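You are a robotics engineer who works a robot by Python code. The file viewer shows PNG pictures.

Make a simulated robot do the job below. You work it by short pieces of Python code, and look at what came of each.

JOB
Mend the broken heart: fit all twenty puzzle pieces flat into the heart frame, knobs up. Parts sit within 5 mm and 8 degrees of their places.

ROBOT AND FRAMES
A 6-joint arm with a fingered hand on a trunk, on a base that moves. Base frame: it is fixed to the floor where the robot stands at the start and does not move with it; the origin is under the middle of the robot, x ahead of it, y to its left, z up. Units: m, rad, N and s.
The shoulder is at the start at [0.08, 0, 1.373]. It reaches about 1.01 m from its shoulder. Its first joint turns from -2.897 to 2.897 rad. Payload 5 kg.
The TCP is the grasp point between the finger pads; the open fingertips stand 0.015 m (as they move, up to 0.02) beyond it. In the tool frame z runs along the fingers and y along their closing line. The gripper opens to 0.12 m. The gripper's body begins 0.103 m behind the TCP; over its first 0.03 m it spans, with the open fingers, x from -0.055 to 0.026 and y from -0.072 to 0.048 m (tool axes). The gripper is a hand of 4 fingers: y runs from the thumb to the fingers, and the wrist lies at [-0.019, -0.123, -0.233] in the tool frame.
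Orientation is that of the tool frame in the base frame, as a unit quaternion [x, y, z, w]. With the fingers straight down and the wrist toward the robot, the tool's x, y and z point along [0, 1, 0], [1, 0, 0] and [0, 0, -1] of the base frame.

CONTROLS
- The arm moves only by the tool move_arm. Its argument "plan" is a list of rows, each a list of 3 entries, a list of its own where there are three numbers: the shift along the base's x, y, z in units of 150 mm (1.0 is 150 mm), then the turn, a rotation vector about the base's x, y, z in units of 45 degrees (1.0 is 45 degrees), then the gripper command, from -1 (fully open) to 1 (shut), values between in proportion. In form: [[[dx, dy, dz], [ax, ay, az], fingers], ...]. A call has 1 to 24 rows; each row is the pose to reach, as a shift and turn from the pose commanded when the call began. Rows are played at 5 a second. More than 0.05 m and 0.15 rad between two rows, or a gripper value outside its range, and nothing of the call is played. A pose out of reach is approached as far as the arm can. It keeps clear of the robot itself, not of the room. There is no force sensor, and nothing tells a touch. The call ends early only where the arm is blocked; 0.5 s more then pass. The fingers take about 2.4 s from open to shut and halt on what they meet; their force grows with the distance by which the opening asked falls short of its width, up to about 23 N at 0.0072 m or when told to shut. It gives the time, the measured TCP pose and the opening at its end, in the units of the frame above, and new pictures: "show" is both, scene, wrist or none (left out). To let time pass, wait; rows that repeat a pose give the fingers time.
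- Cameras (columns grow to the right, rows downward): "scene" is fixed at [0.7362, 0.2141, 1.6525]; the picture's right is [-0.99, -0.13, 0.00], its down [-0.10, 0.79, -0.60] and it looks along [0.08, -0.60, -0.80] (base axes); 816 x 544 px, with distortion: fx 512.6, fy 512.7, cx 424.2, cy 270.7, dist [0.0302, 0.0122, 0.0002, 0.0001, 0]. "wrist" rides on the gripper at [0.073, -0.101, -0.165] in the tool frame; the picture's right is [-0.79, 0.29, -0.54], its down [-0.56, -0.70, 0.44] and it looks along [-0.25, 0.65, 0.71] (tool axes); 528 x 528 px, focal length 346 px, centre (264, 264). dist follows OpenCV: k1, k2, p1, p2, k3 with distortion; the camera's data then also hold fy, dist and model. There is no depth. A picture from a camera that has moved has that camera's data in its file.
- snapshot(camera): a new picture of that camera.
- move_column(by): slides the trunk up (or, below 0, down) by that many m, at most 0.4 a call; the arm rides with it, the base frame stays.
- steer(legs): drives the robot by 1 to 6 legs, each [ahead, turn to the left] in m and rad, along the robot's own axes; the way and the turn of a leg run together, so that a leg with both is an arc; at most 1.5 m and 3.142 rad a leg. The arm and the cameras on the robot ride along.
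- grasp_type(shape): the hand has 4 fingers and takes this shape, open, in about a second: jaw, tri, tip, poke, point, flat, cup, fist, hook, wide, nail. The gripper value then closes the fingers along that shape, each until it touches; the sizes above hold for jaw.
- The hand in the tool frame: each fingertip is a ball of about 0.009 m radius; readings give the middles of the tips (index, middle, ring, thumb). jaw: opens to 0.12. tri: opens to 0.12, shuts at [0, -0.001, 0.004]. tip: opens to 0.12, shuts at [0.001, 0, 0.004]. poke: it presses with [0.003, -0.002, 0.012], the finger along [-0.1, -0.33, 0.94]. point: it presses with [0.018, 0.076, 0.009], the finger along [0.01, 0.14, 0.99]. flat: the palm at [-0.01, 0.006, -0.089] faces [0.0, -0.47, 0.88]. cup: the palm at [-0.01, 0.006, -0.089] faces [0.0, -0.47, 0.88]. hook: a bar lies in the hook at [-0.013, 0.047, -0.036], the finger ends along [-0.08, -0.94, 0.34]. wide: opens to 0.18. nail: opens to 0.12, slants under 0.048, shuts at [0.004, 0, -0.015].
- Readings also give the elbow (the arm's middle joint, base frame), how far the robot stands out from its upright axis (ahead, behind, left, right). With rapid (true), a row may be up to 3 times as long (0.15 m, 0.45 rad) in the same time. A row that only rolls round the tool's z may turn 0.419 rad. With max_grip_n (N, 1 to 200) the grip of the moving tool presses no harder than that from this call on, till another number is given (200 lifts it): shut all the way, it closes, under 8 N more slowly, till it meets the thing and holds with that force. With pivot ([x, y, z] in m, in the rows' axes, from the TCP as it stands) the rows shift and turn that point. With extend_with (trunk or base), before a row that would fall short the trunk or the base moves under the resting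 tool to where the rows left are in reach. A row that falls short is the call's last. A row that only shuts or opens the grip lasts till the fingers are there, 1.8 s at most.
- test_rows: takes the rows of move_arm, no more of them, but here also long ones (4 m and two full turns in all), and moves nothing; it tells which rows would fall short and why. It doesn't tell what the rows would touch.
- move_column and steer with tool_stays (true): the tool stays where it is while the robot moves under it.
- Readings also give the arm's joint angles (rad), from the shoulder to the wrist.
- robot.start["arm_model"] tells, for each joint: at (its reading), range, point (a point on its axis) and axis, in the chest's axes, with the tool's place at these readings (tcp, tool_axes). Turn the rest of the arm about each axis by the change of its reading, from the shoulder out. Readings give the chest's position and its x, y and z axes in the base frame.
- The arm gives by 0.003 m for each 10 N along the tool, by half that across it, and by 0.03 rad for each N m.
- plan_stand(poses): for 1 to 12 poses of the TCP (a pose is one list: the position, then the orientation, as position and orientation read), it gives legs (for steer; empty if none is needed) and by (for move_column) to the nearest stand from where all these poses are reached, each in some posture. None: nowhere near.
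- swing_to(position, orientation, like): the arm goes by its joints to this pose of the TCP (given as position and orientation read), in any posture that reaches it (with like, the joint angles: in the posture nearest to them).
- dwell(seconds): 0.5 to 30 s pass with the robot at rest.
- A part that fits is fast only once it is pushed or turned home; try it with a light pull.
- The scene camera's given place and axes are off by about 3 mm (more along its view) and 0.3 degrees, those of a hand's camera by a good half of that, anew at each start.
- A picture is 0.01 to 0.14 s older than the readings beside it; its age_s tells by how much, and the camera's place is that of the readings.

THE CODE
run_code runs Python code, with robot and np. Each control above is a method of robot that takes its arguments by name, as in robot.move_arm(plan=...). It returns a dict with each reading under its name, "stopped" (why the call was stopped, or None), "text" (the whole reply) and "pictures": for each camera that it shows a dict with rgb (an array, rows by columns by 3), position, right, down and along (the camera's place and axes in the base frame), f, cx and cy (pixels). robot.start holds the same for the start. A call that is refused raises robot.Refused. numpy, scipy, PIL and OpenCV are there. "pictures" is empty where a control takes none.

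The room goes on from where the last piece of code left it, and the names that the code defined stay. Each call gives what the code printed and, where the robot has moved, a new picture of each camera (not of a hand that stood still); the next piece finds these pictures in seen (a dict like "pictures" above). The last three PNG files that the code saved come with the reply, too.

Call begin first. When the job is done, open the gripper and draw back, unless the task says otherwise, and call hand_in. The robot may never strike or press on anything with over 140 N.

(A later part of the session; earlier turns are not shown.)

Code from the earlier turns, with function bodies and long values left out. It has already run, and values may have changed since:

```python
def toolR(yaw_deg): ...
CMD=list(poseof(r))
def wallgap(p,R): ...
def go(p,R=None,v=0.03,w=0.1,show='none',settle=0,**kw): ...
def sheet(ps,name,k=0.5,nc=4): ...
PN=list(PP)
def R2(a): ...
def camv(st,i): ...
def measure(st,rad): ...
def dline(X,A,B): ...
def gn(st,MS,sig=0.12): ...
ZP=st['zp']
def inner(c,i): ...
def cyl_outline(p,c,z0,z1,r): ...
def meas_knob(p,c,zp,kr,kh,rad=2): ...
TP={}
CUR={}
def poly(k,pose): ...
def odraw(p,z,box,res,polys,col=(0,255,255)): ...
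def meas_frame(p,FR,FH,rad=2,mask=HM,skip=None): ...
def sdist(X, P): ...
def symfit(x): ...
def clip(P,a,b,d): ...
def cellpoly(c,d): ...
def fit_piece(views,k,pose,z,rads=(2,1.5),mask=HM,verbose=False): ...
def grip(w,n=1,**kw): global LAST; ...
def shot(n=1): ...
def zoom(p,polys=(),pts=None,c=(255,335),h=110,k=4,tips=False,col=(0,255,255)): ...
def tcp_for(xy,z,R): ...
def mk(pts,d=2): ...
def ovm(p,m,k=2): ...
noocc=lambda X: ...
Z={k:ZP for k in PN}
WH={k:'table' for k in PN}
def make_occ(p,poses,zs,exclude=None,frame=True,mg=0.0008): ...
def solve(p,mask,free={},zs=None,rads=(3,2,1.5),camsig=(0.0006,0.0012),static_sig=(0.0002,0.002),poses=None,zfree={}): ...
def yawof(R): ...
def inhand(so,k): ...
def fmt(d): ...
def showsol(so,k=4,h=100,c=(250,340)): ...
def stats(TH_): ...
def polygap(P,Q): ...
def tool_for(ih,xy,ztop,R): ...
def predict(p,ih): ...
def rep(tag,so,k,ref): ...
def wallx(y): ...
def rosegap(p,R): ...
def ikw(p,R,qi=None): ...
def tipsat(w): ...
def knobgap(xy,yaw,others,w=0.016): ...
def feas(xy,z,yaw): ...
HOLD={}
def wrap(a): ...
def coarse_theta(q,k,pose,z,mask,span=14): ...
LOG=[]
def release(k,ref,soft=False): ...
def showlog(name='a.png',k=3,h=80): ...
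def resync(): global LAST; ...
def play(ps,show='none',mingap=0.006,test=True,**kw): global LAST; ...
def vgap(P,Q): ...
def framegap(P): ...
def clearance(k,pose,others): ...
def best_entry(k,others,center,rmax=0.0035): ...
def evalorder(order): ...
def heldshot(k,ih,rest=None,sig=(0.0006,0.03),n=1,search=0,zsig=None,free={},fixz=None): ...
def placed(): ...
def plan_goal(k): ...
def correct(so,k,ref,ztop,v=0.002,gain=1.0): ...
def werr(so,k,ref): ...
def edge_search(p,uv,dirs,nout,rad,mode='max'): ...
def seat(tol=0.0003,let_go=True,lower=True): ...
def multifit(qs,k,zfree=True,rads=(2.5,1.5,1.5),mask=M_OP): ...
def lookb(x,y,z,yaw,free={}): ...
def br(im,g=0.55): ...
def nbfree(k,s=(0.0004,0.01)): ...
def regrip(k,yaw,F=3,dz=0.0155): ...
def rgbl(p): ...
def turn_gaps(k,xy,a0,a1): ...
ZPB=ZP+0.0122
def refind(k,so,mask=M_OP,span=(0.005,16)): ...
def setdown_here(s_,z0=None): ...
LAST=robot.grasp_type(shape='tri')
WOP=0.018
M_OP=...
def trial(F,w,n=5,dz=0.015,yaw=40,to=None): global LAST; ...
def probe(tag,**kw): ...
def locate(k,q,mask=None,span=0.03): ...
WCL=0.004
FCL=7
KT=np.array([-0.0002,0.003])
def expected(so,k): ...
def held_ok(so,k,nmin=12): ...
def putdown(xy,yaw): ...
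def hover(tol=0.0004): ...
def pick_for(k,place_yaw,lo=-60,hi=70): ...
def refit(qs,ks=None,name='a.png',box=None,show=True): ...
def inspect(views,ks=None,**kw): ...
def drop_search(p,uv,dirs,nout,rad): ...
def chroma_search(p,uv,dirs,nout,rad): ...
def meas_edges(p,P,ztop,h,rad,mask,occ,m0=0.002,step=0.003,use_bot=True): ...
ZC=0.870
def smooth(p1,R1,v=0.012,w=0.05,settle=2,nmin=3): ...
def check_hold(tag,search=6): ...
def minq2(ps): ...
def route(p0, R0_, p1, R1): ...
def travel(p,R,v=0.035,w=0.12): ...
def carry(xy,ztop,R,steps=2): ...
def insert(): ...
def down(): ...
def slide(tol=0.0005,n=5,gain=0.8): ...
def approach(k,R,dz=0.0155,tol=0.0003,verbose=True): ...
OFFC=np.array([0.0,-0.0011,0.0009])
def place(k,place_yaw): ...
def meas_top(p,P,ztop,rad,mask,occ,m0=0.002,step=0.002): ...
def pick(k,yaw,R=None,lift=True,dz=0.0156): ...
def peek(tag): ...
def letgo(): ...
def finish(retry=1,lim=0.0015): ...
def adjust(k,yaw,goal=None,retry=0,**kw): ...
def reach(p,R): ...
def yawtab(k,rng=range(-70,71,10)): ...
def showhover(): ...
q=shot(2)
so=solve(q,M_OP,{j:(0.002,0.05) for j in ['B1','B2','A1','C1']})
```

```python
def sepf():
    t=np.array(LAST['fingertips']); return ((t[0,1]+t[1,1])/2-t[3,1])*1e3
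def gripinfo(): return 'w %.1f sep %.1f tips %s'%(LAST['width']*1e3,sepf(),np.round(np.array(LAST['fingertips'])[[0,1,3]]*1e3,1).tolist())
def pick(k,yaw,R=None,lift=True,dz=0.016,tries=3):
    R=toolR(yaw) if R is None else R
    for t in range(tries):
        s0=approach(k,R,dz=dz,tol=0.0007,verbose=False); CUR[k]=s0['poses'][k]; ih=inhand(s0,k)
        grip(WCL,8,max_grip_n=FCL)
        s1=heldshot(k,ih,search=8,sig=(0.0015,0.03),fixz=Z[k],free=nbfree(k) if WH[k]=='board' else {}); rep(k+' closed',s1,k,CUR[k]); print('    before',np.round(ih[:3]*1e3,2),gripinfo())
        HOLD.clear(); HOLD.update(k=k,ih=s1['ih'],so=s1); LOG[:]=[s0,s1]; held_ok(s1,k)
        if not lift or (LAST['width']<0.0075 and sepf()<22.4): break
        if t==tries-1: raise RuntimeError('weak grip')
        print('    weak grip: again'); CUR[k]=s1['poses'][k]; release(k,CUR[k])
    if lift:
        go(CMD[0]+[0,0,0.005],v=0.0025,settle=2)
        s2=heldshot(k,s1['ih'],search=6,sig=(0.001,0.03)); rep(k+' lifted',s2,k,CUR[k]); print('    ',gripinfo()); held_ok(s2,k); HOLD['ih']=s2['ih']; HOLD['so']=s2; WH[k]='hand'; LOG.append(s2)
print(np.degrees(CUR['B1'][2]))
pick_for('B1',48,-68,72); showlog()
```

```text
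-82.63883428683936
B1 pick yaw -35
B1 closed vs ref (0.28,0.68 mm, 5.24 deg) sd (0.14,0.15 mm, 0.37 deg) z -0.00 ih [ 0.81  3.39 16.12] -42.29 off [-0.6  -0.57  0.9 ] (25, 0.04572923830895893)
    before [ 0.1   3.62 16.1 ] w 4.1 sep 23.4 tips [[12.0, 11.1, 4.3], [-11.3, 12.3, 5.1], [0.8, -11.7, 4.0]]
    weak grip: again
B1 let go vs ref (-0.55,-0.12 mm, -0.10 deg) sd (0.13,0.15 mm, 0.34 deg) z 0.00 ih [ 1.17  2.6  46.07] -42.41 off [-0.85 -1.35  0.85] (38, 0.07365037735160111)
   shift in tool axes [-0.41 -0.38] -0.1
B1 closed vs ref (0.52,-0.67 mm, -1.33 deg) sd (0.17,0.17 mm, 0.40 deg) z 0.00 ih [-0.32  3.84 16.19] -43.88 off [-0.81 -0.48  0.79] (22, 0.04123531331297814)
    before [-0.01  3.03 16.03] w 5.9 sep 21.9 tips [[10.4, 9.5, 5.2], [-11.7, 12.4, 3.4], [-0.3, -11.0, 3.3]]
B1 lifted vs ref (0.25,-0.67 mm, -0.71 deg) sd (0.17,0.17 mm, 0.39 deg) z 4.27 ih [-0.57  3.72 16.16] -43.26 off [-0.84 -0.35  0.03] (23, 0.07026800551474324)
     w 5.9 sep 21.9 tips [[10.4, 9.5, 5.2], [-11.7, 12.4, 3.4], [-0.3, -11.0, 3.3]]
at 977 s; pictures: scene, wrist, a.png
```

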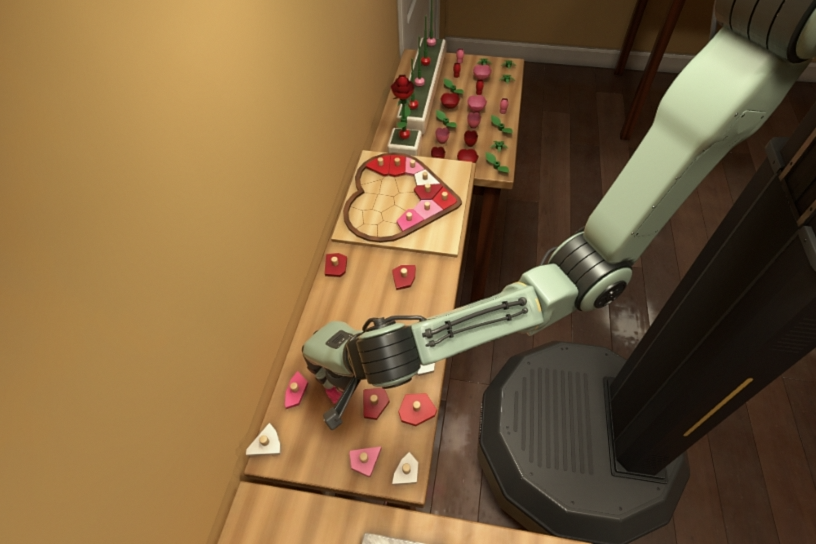

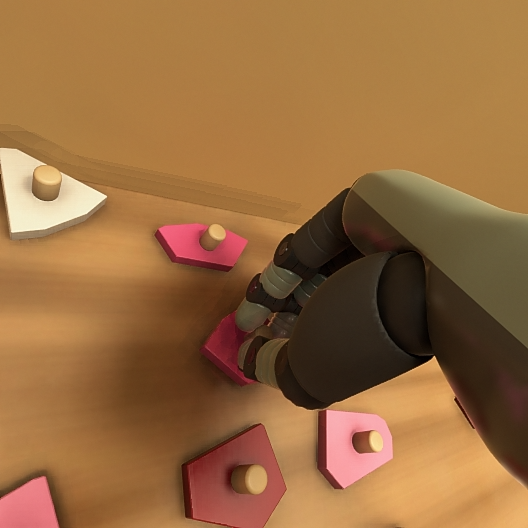

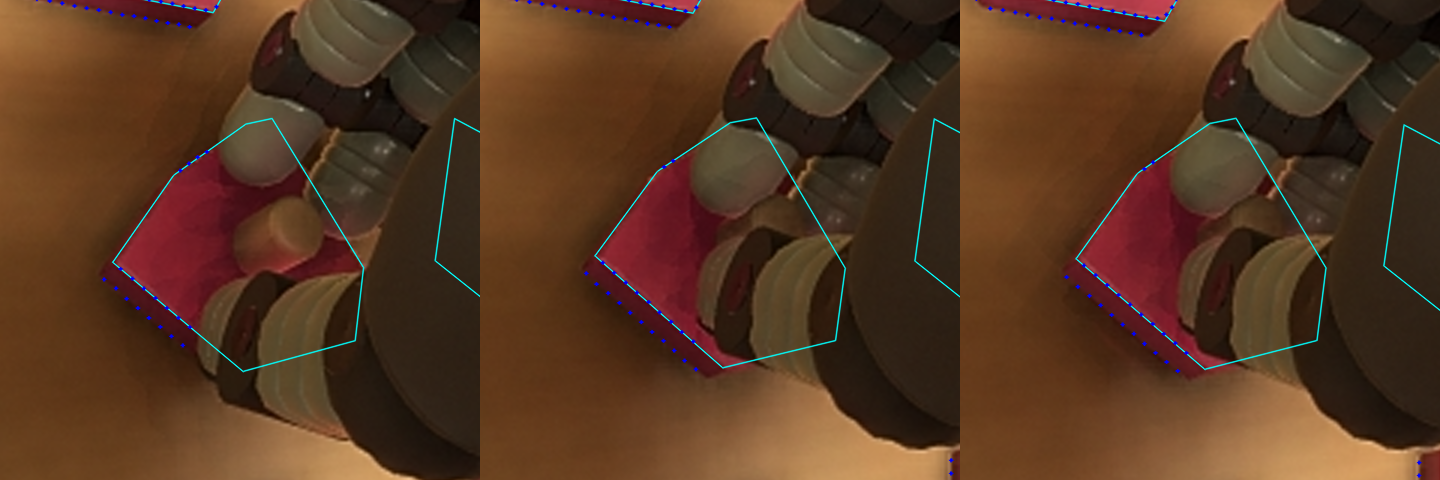

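```python
p0=CMD[0].copy()
smooth(p0+[0,0.05,0],CMD[1],v=0.008); check_hold('moved'); print(gripinfo())
for i in range(3):
    go(CMD[0]+[0,0.03*(-1)**i,0],v=0.015,settle=2); check_hold('shake'); print(gripinfo())
```

```text
moved z 5 ih [0.07 3.53] -42.15 24 w 0.0048 [  9.8  12.4 -10.8]
w 4.8 sep 21.9 tips [[10.9, 9.8, 4.0], [-11.7, 12.4, 3.4], [-0.8, -10.8, 3.1]]
   shake z 4 ih [-0.22  3.69] -42.73 23 w 0.0059 [  9.8  12.4 -10.8]
w 5.9 sep 21.9 tips [[10.9, 9.8, 4.0], [-11.7, 12.4, 3.4], [-0.8, -10.8, 3.1]]
   shake z 4 ih [0.04 3.5 ] -42.09 24 w 0.0056 [  9.8  12.4 -10.8]
w 5.6 sep 21.9 tips [[10.9, 9.8, 4.0], [-11.7, 12.4, 3.4], [-0.8, -10.8, 3.1]]
   shake z 4 ih [-0.02  3.55] -42.07 24 w 0.0056 [  9.8  12.4 -10.8]
w 5.6 sep 21.9 tips [[10.9, 9.8, 4.0], [-11.7, 12.4, 3.4], [-0.8, -10.8, 3.1]]
at 982 s; pictures: scene, wrist
```

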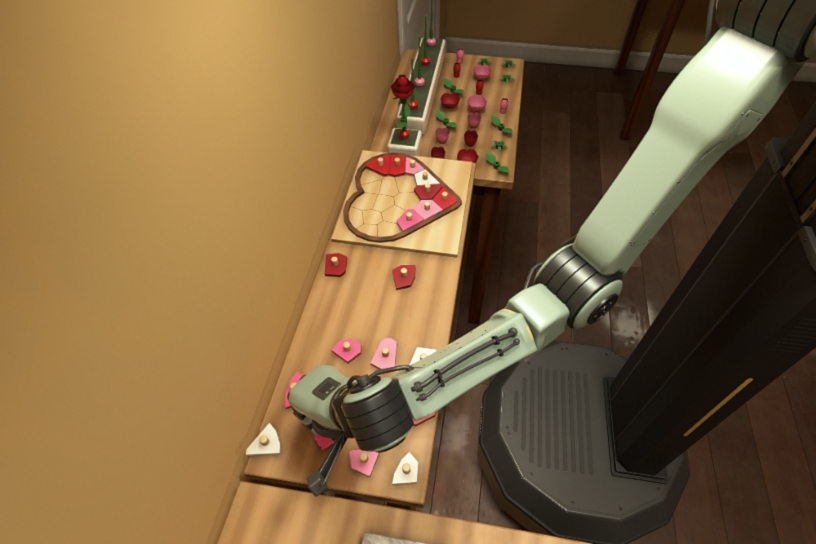

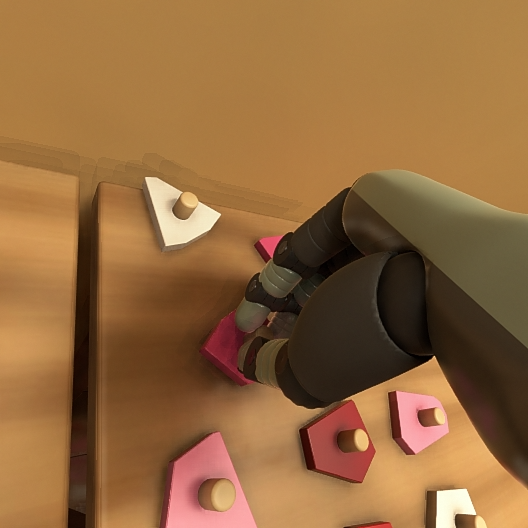

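```python
def carry(xy,ztop,R,steps=2,drift=0.0011):
    k=HOLD['k']; z0=CMD[0][2]; ihs=[HOLD['ih'][:2].copy()]
    if z0<ZC-0.003:
        for i in range(1,steps+1):
            smooth(np.r_[CMD[0][:2],z0+(ZC-z0)*i/steps],CMD[1],v=0.003); check_hold('lift'); ihs.append(HOLD['ih'][:2].copy())
            if np.linalg.norm(ihs[-1]-ihs[0])>drift: raise RuntimeError('the piece drifts in the hand')
    p=tool_for(HOLD['ih'],xy,ztop,R)-OFFC; top=np.r_[p[:2],ZC]
    for wp in route(CMD[0],CMD[1],top,R): smooth(*wp)
    if ZC-(p[2]+0.016)>0.003: smooth(p+[0,0,0.016],R,v=0.004)
    return check_hold('over',10)
hover(); showhover()
```

```text
B1 cell 6 goal bias [-0.28  0.16] gaps: frame 0.31 [1.98] entry [ 2.7 -2.2] clearance 2.59
place yaw 42.1 knob gap 11.8 wall gap 83.9
   lift z 25 ih [0.07 3.53] -41.77 24 w 0.0056 [  9.8  12.4 -10.8]
   lift z 47 ih [-0.61  3.63] -41.76 22 w 0.0055 [  9.8  12.4 -11.4]
   over z 39 ih [-0.16  3.12] -40.94 25 w 0.0057 [ 10.1  12.5 -12.5]
over vs ref (-1.32,0.04 mm, 0.66 deg) sd (0.10,0.16 mm, 0.48 deg) z 38.79 ih [-0.16  3.12 16.25] -40.94 off [-0.68 -1.    0.49] (25, 0.04932959396579742)
hover vs ref (0.32,-0.27 mm, 0.21 deg) sd (0.10,0.15 mm, 0.45 deg) z 23.18 ih [-0.29  3.29 16.25] -40.85 off [-0.55 -1.29  0.98] (25, 0.05651475262225328)
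at 998 s; pictures: scene, wrist, b.png
```

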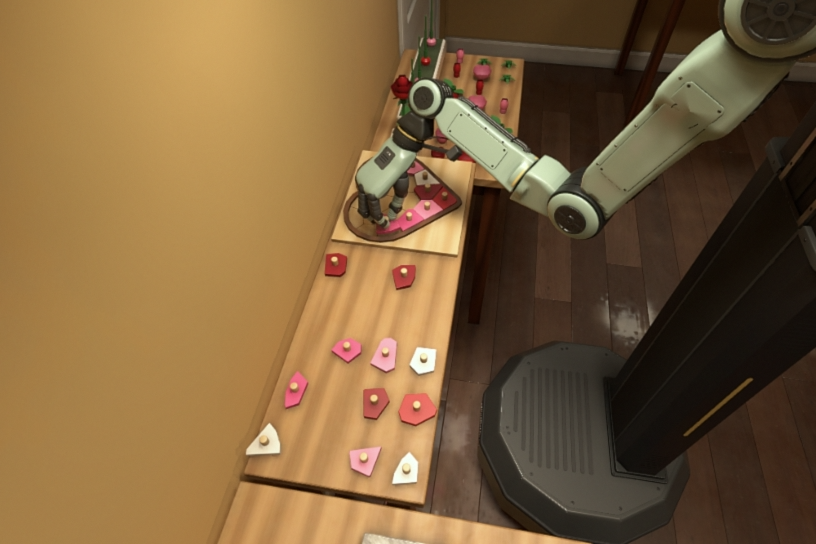

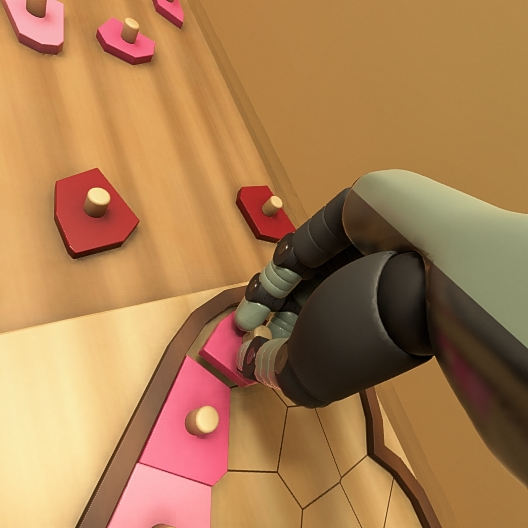

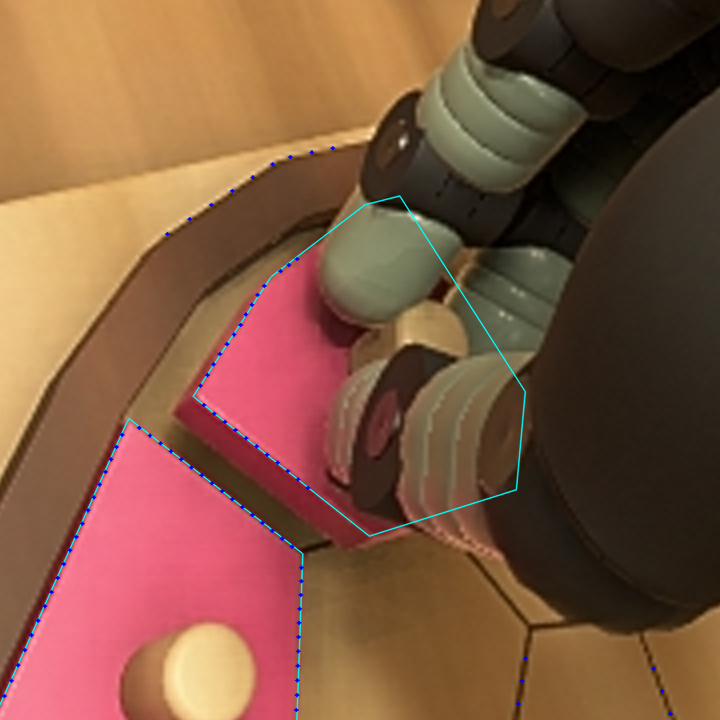

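```python
insert(); slide(); finish(); showlog()
```

```text
in vs ref (0.71,-0.61 mm, 0.29 deg) sd (0.10,0.15 mm, 0.45 deg) z 15.82 ih [-0.3   3.33 16.23] -40.79 off [-0.2  -1.66  1.58] (25, 0.04889635683930256)
down vs ref (0.89,0.38 mm, -0.18 deg) sd (0.09,0.12 mm, 0.38 deg) z 12.20 ih [-0.03  3.71 16.16] -41.25 off [-0.14 -1.13  1.71] (25, 0.02528703079293735)
slide vs ref (0.38,-0.46 mm, -0.63 deg) sd (0.10,0.14 mm, 0.42 deg) z 12.20 ih [-0.25  3.7  15.86] -41.67 off [-0.08 -1.3   1.41] (24, 0.037488909819042605)
slide vs ref (-0.78,-0.30 mm, -0.52 deg) sd (0.10,0.14 mm, 0.42 deg) z 12.20 ih [ 0.04  3.79 16.05] -42.06 off [-0.81 -1.79  1.6 ] (24, 0.03530516432022606)
slide vs ref (-0.11,0.55 mm, 0.08 deg) sd (0.10,0.13 mm, 0.41 deg) z 12.20 ih [ 0.02  3.63 15.72] -41.93 off [-0.67 -1.06  1.27] (24, 0.026980194884787794)
let go vs ref (-0.41,-0.11 mm, -0.00 deg) sd (0.09,0.08 mm, 0.23 deg) z 12.20 ih [-0.01  2.35 55.06] -42.01 off [-0.11 -0.77  0.61] (55, 0.06843424431475509)
   vs target (-0.69,0.05 mm, -0.00 deg) frame gap 0.18 {'D4': '(-0.93,-0.59 mm, 0.10 deg)'}
at 1008 s; pictures: scene, wrist, a.png
```

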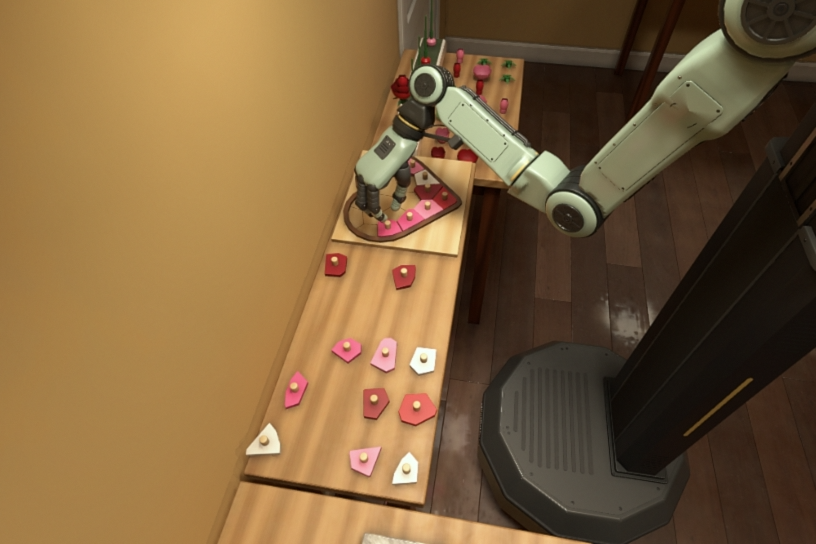

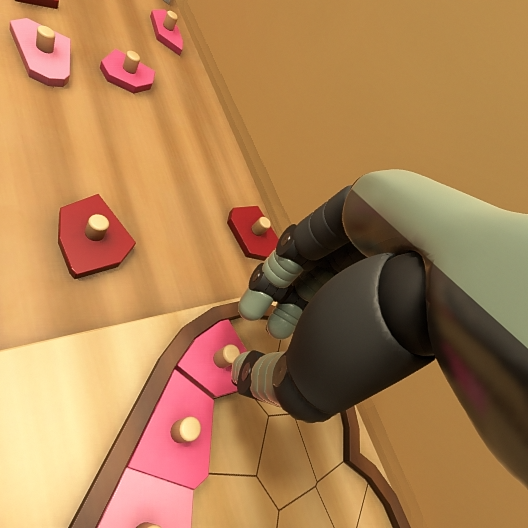

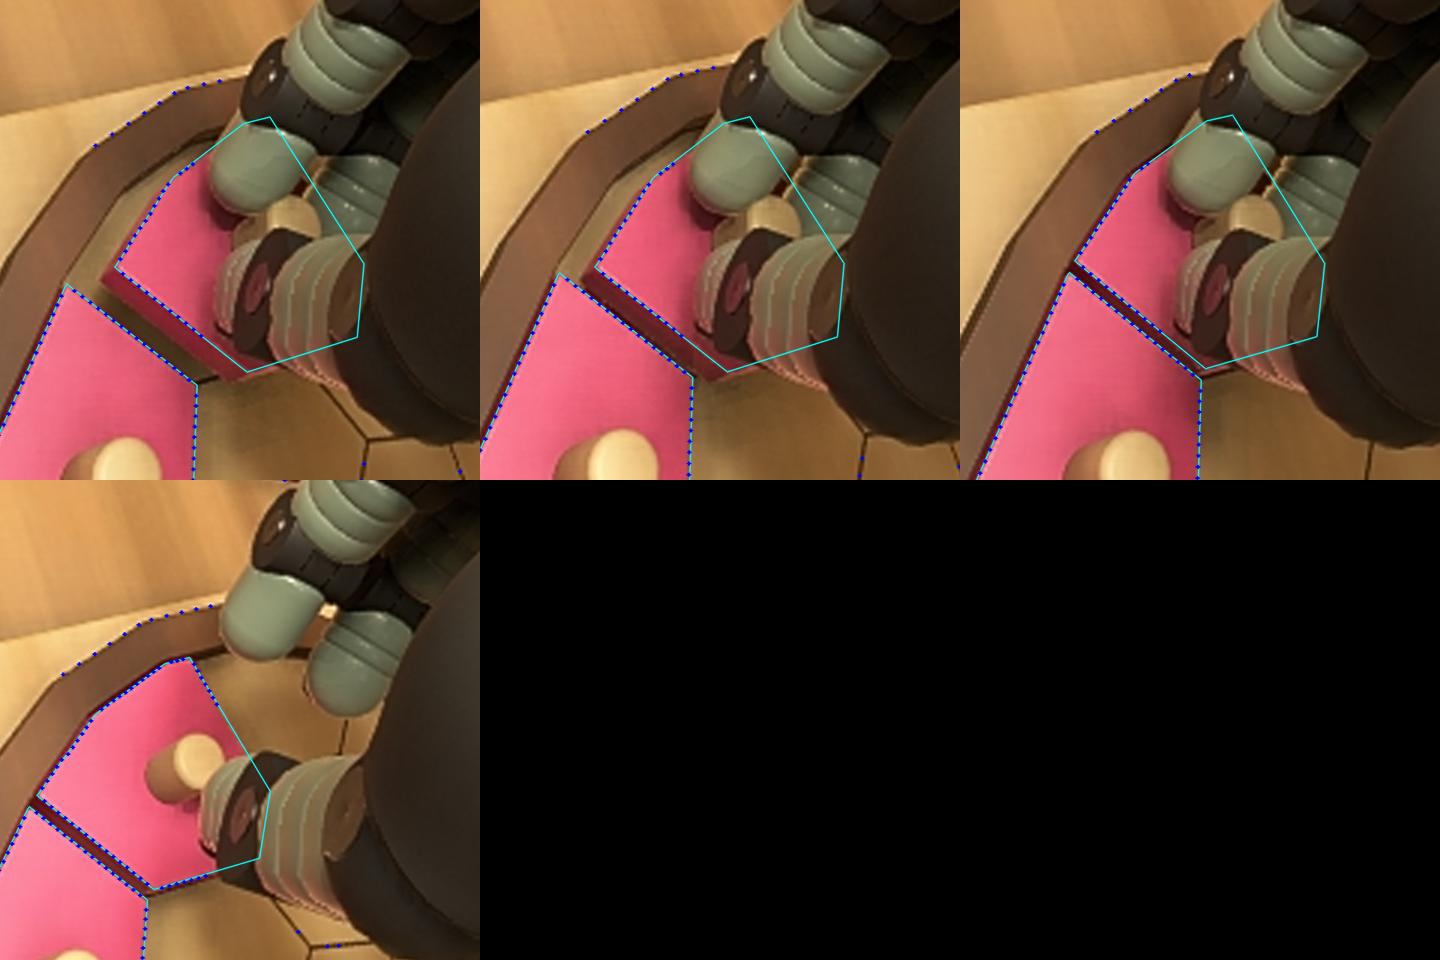

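```python
qs=inspect([(0.90,-0.56,0.885,10),(0.89,-0.55,0.885,40)],['B0','D4','B1','C3','B3'],box=(0.77,0.96,-0.68,-0.48))
yawtab('D0',range(10,71,10))
```

```text
B0 cell 10 vs target (-1.73,-0.69 mm, 0.48 deg) moved (-0.66,-0.95 mm, 0.46 deg) n 157 med 0.10 dz -0.38 frame -0.29
D4 cell 8 vs target (-1.94,-1.11 mm, 0.33 deg) moved (-1.04,-0.71 mm, -0.03 deg) n 184 med 0.13 dz -0.48 frame -0.10
B1 cell 6 vs target (-0.94,-0.10 mm, -0.39 deg) moved (-0.25,-0.15 mm, -0.39 deg) n 149 med 0.12 dz -0.12 frame 0.01
B3 cell 12 vs target (0.44,-1.62 mm, -0.60 deg) moved (0.17,-0.03 mm, 0.18 deg) n 72 med 0.11 dz 0.40 frame -0.20
D0 theta -90.3 (place yaw: knob gap, wall gap | pick yaw: wall gap, q2)
    10:   2.4   43.0 |   -80:  197.9 nan
    20:   3.3   43.6 |   -70:  221.1 -9.00
    30:   5.7   45.8 |   -60:  239.1 0.39
    40:   9.2   44.9 |   -50:  234.5 0.33
    50:  13.2   44.6 |   -40:  231.0 0.27
    60:  17.5   45.7 |   -30:  228.7 0.22
    70:  21.6   46.1 |   -20:  225.2 0.16
at 1013 s; pictures: scene, wrist, a.png
```

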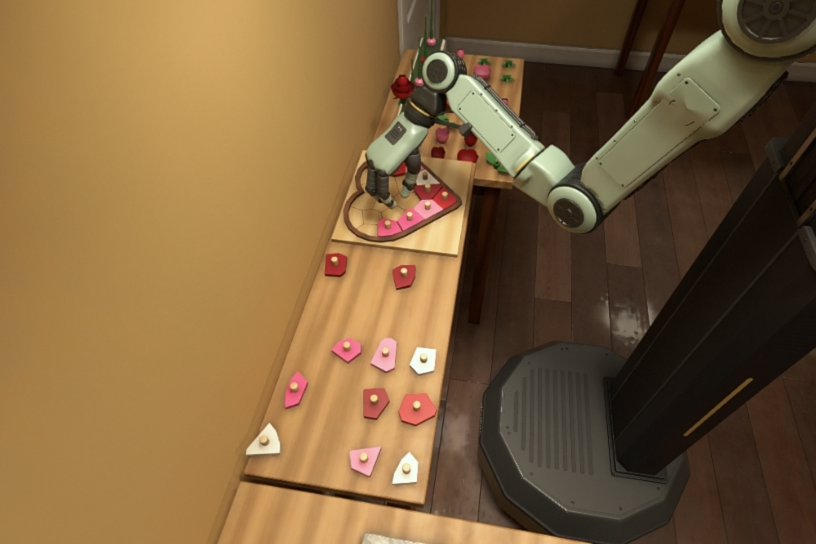

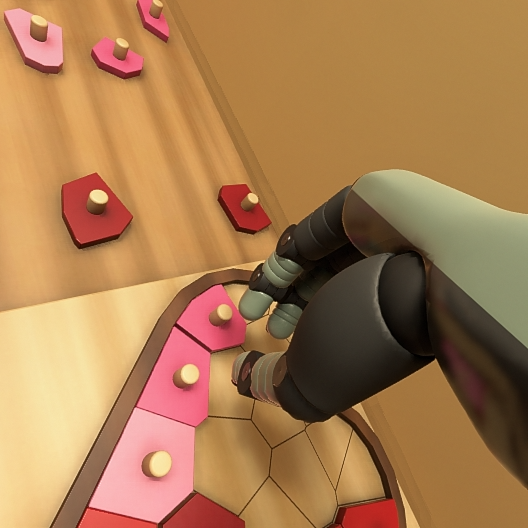

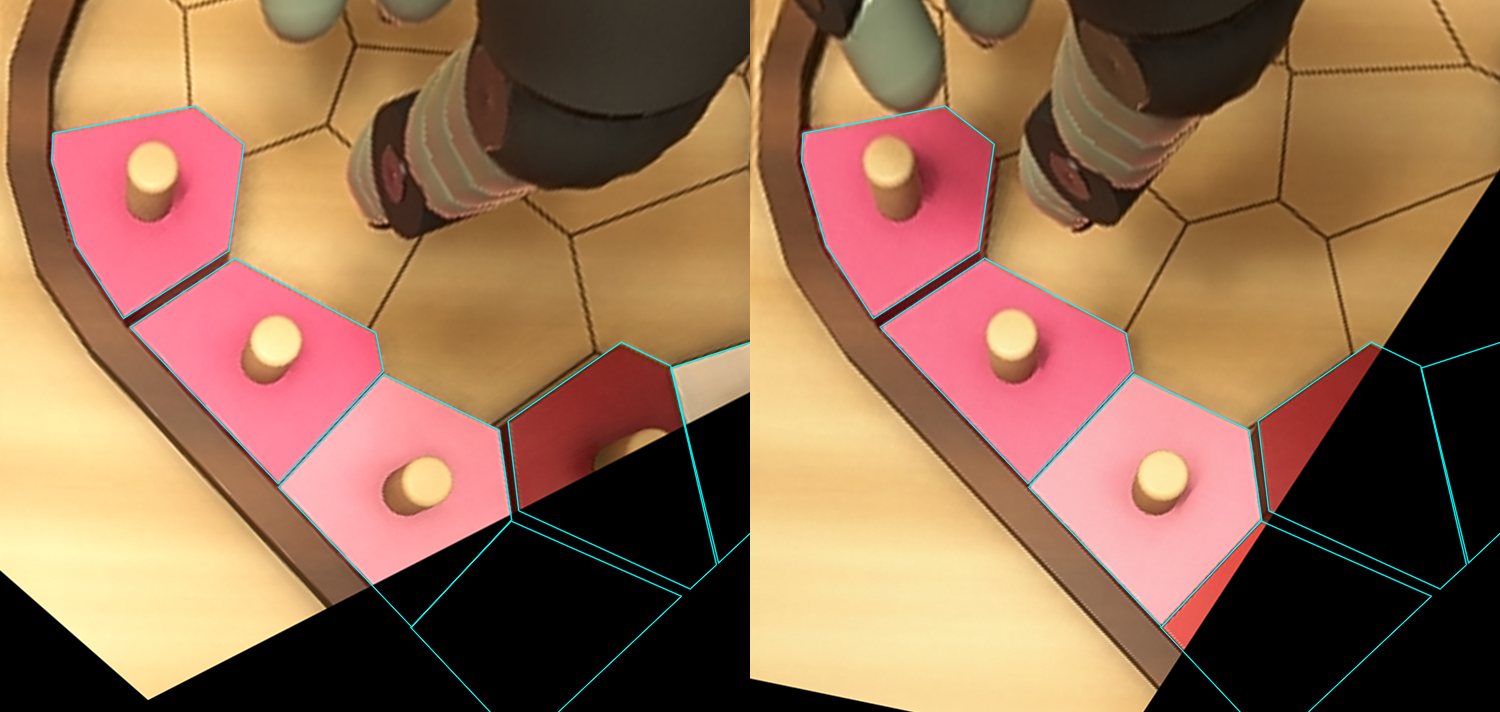

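```python
def pick(k,yaw,R=None,lift=True,dz=0.0162):
    R=toolR(yaw) if R is None else R
    s0=approach(k,R,dz=dz,tol=0.0007,verbose=False); CUR[k]=s0['poses'][k]; ih=inhand(s0,k)
    grip(WCL,8,max_grip_n=FCL)
    s1=heldshot(k,ih,search=8,sig=(0.0015,0.03),fixz=Z[k],free=nbfree(k) if WH[k]=='board' else {}); rep(k+' closed',s1,k,CUR[k]); print('    before',np.round(ih[:3]*1e3,2),gripinfo())
    HOLD.clear(); HOLD.update(k=k,ih=s1['ih'],so=s1); LOG[:]=[s0,s1]; held_ok(s1,k)
    if lift:
        go(CMD[0]+[0,0,0.005],v=0.0025,settle=2)
        s2=heldshot(k,s1['ih'],search=6,sig=(0.001,0.03)); rep(k+' lifted',s2,k,CUR[k]); held_ok(s2,k); HOLD['ih']=s2['ih']; HOLD['so']=s2; WH[k]='hand'; LOG.append(s2)
def wiggle(a=0.012,n=2):
    k=HOLD['k']; c=HOLD['so']['poses'][k]; best=[]
    for an in np.radians(np.arange(0,360,45)):
        d=np.array([np.cos(an),np.sin(an)])*a
        g=min([polygap(poly(k,c+np.r_[d,0]),poly(j,CUR[j])) for j in PN if j!=k and np.linalg.norm(CUR[j][:2]-c[:2])<0.13]+[0.02])
        if wallgap(CMD[0]+np.r_[d,0],CMD[1])>min(0.012,wallgap(CMD[0],CMD[1])) and c[0]+d[0]>min(c[0],0.83): best.append((g,tuple(d)))
    g,d=max(best); assert g>0.004; p0=CMD[0].copy(); ih0=HOLD['ih'].copy()
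    for i in range(n):
        play([(p0+np.r_[d,0],CMD[1])]*2+[(p0,CMD[1])]*3); check_hold('wiggle')
    return np.linalg.norm(HOLD['ih'][:2]-ih0[:2])
pick_for('D0',52,-68,72); print('drift %.2f'%(wiggle()*1e3)); showlog()
```

```text
D0 pick yaw -38
D0 closed vs ref (-0.98,0.03 mm, -6.17 deg) sd (0.26,0.21 mm, 0.32 deg) z -0.00 ih [-0.24  2.25 15.75] -57.86 off [-0.76 -1.87  0.04] (30, 0.08220046948150049)
    before [ 0.38  3.22 15.91] w 6.7 sep 22.6 tips [[11.4, 9.1, 3.7], [-12.2, 10.9, 4.3], [0.2, -12.6, 3.5]]
D0 lifted vs ref (-0.87,0.11 mm, -5.70 deg) sd (0.25,0.21 mm, 0.30 deg) z 5.01 ih [-0.14  2.48 15.73] -57.41 off [-0.9  -1.74  0.03] (30, 0.053139437356558336)
   wiggle z 5 ih [-0.14  2.48] -57.45 30 w 0.0067 [  9.1  10.9 -11.6]
   wiggle z 6 ih [-0.13  2.46] -57.48 30 w 0.0067 [  9.1  10.9 -11.6]
drift 0.02
at 1026 s; pictures: scene, wrist, a.png
```

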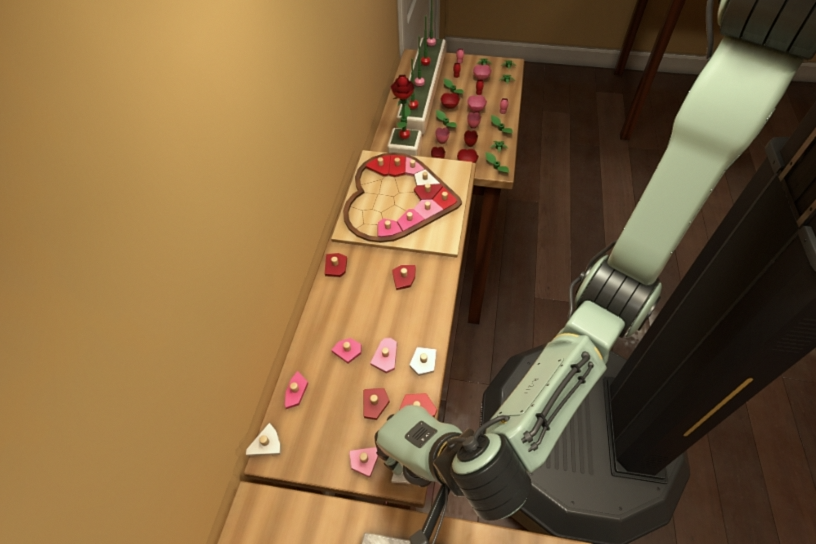

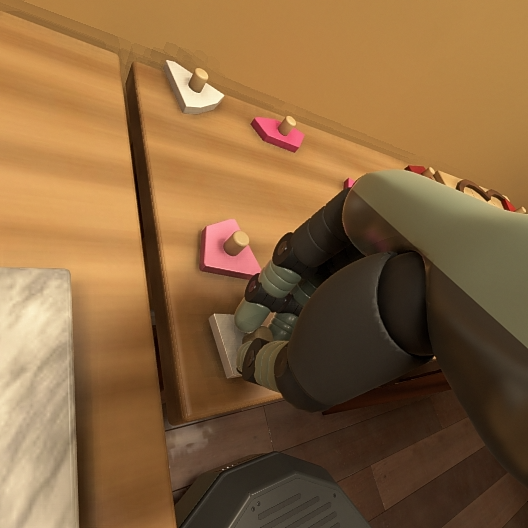

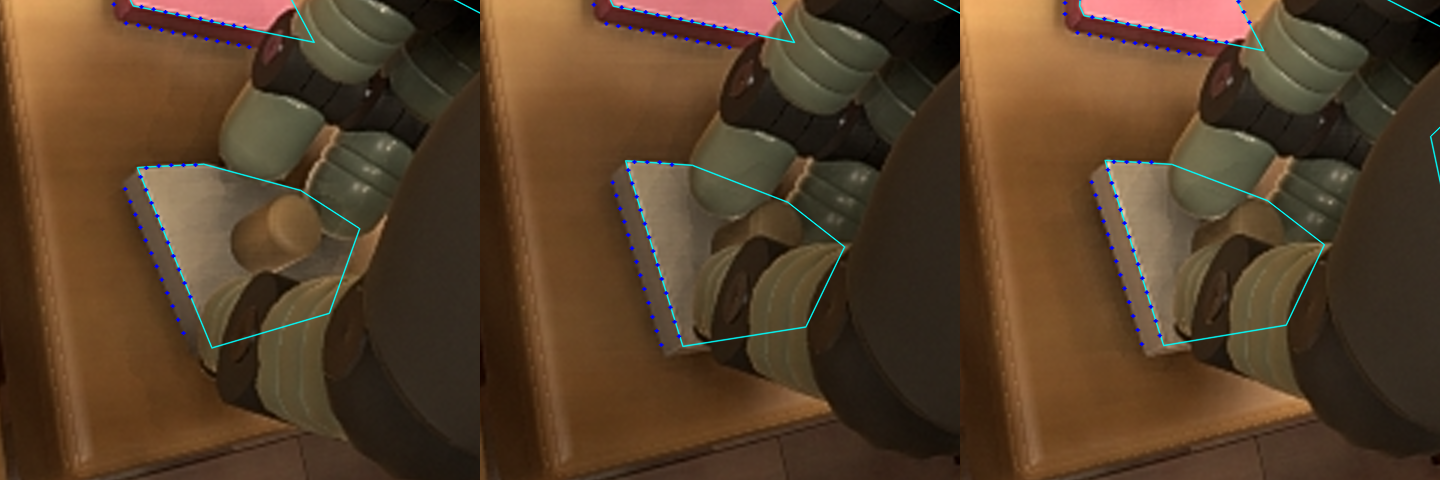

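```python
hover(); showhover()
```

```text
D0 cell 3 goal bias [-0.94  0.25] gaps: frame 0.38 [1.12] entry [ 1.8 -3. ] clearance 2.27
place yaw 57.5 knob gap 15.4 wall gap 44.2
   lift z 26 ih [-0.19  2.41] -57.28 30 w 0.0067 [  9.1  10.9 -11.6]
   lift z 47 ih [-0.07  2.54] -57.11 30 w 0.0067 [  9.1  10.9 -11.6]
   over z 39 ih [-0.02  1.98] -59.58 25 w 0.0067 [  9.8  10.3 -11.6]
over vs ref (-0.85,-1.13 mm, -2.29 deg) sd (0.09,0.17 mm, 0.35 deg) z 39.04 ih [-0.02  1.98 15.56] -59.58 off [-0.55 -1.88  0.7 ] (25, 0.026102825355899147)
hover vs ref (0.25,-0.29 mm, -0.06 deg) sd (0.08,0.16 mm, 0.35 deg) z 23.35 ih [-0.05  1.96 15.5 ] -59.56 off [-0.32 -2.15  1.29] (25, 0.04520917997444772)
at 1042 s; pictures: scene, wrist, b.png
```

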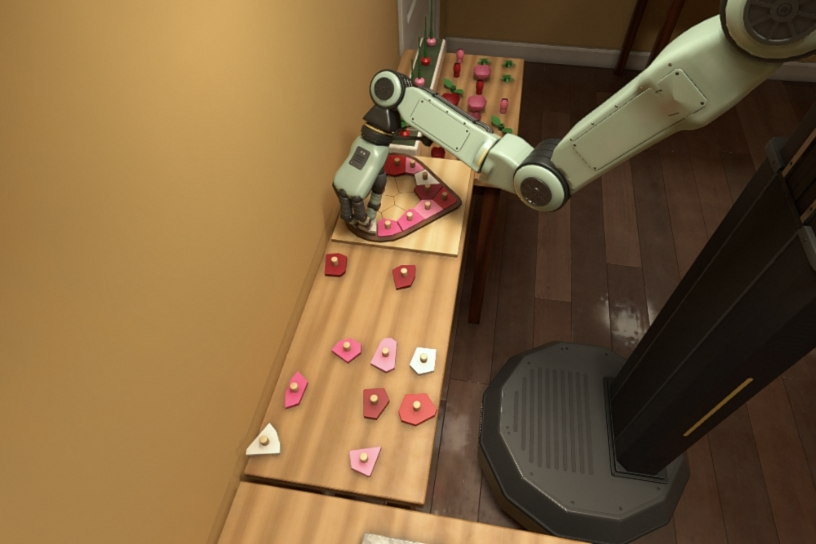

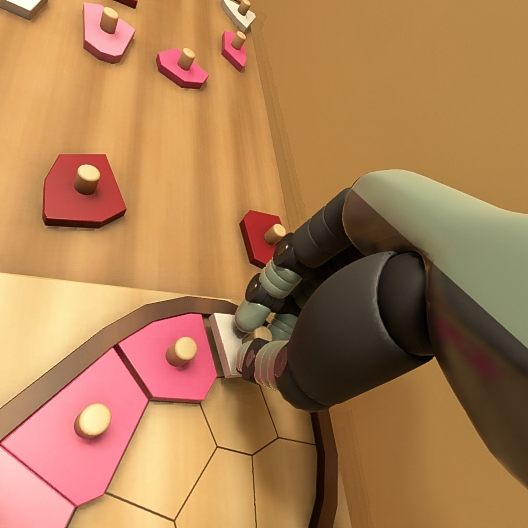

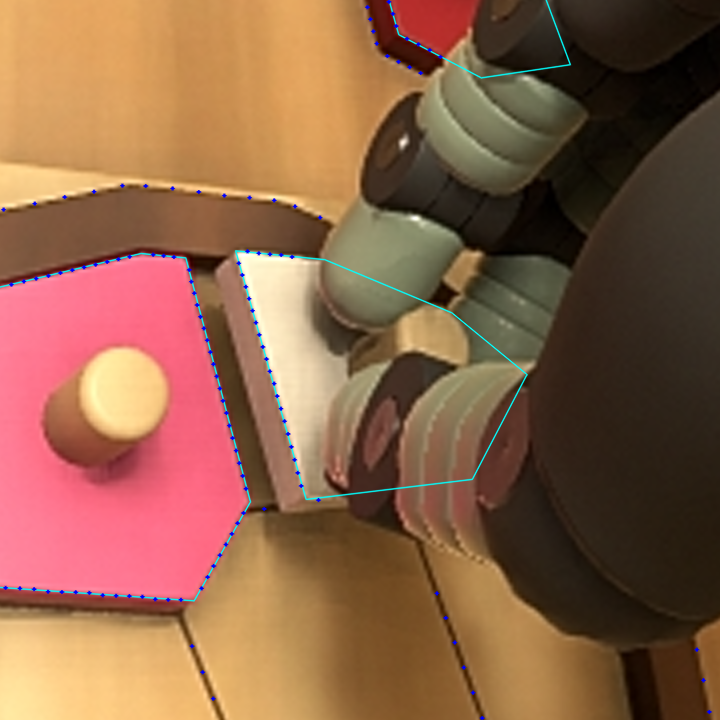

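```python
insert(); slide(); finish(); showlog(); yawtab('A1',range(-60,71,10))
```

```text
in vs ref (0.50,0.45 mm, -0.17 deg) sd (0.08,0.16 mm, 0.35 deg) z 14.29 ih [-0.05  2.07 15.46] -59.63 off [-0.12 -1.51  0.35] (25, 0.0405503931124665)
down vs ref (-0.06,0.50 mm, -0.95 deg) sd (0.08,0.16 mm, 0.33 deg) z 12.20 ih [-0.15  2.48 15.9 ] -60.42 off [-0.97 -1.77  0.98] (25, 0.03984115892271948)
slide vs ref (0.18,0.33 mm, 0.33 deg) sd (0.08,0.15 mm, 0.32 deg) z 12.20 ih [-0.25  2.35 15.95] -60.17 off [-0.89 -1.15  0.9 ] (25, 0.030512889275601408)
slide vs ref (0.30,0.18 mm, 1.74 deg) sd (0.08,0.15 mm, 0.32 deg) z 12.20 ih [-0.34  2.26 16.  ] -58.74 off [-0.66 -0.92  0.96] (25, 0.030275741912267534)
slide vs ref (0.41,0.21 mm, 0.58 deg) sd (0.08,0.14 mm, 0.32 deg) z 12.20 ih [-0.34  2.38 16.09] -58.15 off [-0.37 -0.86  1.04] (26, 0.03182819575723546)
let go vs ref (0.37,-0.08 mm, 0.46 deg) sd (0.08,0.08 mm, 0.30 deg) z 12.20 ih [-0.47  2.32 56.08] -58.24 off [-0.59 -1.32  1.03] (44, 0.037667489818973596)
   vs target (-0.57,0.17 mm, 0.46 deg) frame gap 0.52 {'B1': '(-0.02,0.01 mm, -0.05 deg)'}
A1 theta -21.9 (place yaw: knob gap, wall gap | pick yaw: wall gap, q2)
   -60:  11.6   28.4 |   -82:  -22.9 nan
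   -50:   9.8   23.9 |   -72:    0.1 0.69
   -40:   9.5   20.4 |   -62:   22.4 0.61
   -30:  10.7   18.2 |   -52:   17.7 0.53
   -20:  13.1   14.6 |   -42:   14.0 0.47
   -10:  16.5   10.3 |   -32:   11.5 0.41
     0:  20.4    7.6 |   -22:    8.6 0.37
    10:  24.6    6.5 |   -12:    4.0 0.33
    20:  28.9    7.0 |    -2:    1.0 0.31
    30:  31.0    9.2 |     8:   -0.4 0.29
    40:  27.7    8.4 |    18:   -0.2 0.29
    50:  24.5    8.1 |    28:    1.7 0.30
    60:  21.6    9.1 |    38:    1.6 0.33
    70:  18.8    9.6 |    48:    1.0 0.36
at 1052 s; pictures: scene, wrist, a.png
```

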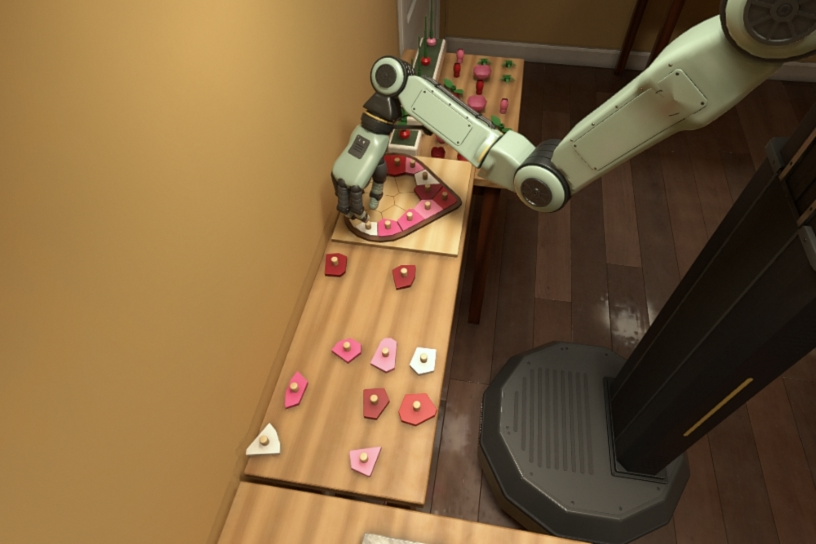

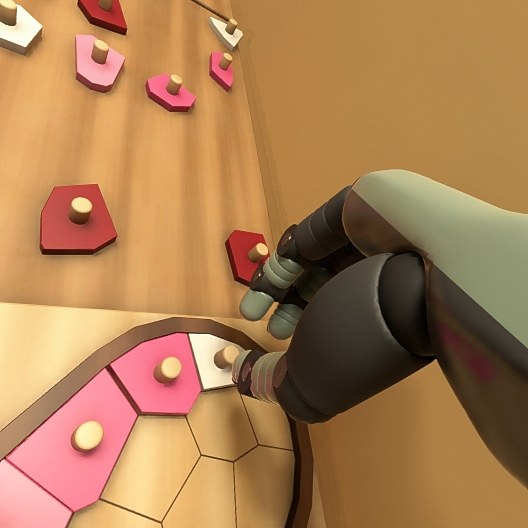

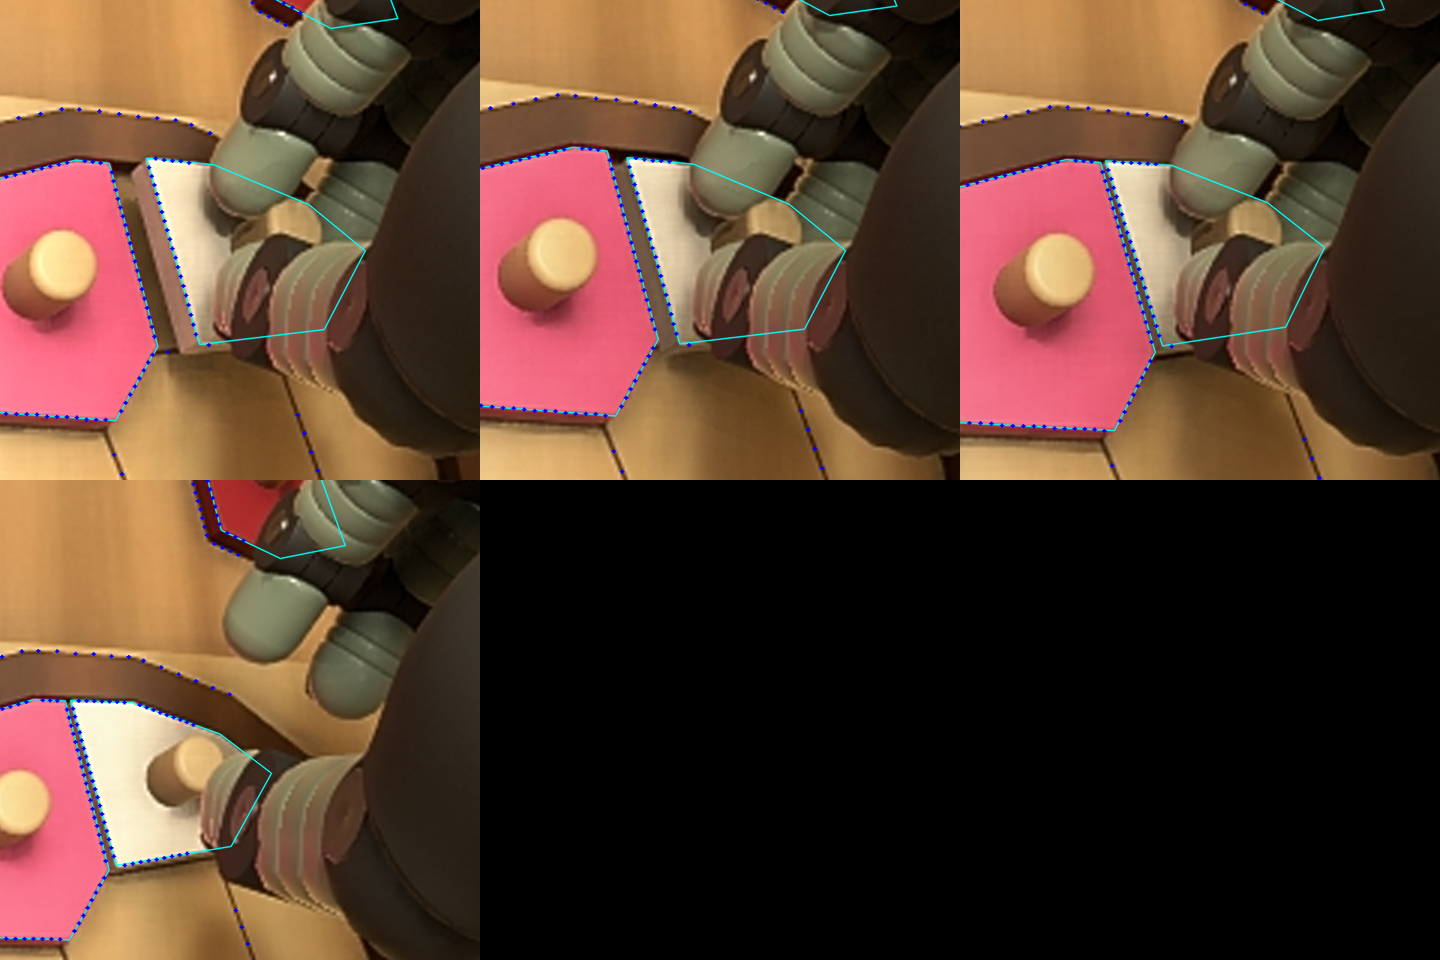

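```python
pick_for('A1',-30,-68,72); print('drift %.2f'%(wiggle()*1e3)); showlog()
```

```text
A1 pick yaw -52
A1 closed vs ref (-0.41,0.54 mm, 0.12 deg) sd (0.22,0.18 mm, 0.54 deg) z -0.00 ih [-0.28  2.19 16.21] 30.67 off [-0.7  -1.18  0.6 ] (25, 0.03735791682068883)
    before [-0.2   2.83 16.23] w 7.9 sep 21.8 tips [[10.7, 8.6, 4.0], [-11.3, 10.7, 3.6], [0.5, -12.1, 2.0]]
A1 lifted vs ref (-0.16,0.95 mm, 0.24 deg) sd (0.21,0.18 mm, 0.51 deg) z 5.21 ih [-0.2   2.1  16.22] 30.79 off [-0.44 -0.9   0.83] (25, 0.04558265066175078)
   wiggle z 5 ih [-0.17  2.08] 30.73 25 w 0.0073 [  8.6  10.7 -12.1]
   wiggle z 5 ih [-0.43  2.13] 30.01 25 w 0.0079 [  8.6  10.4 -12.1]
drift 0.23
at 1069 s; pictures: scene, wrist, a.png
```

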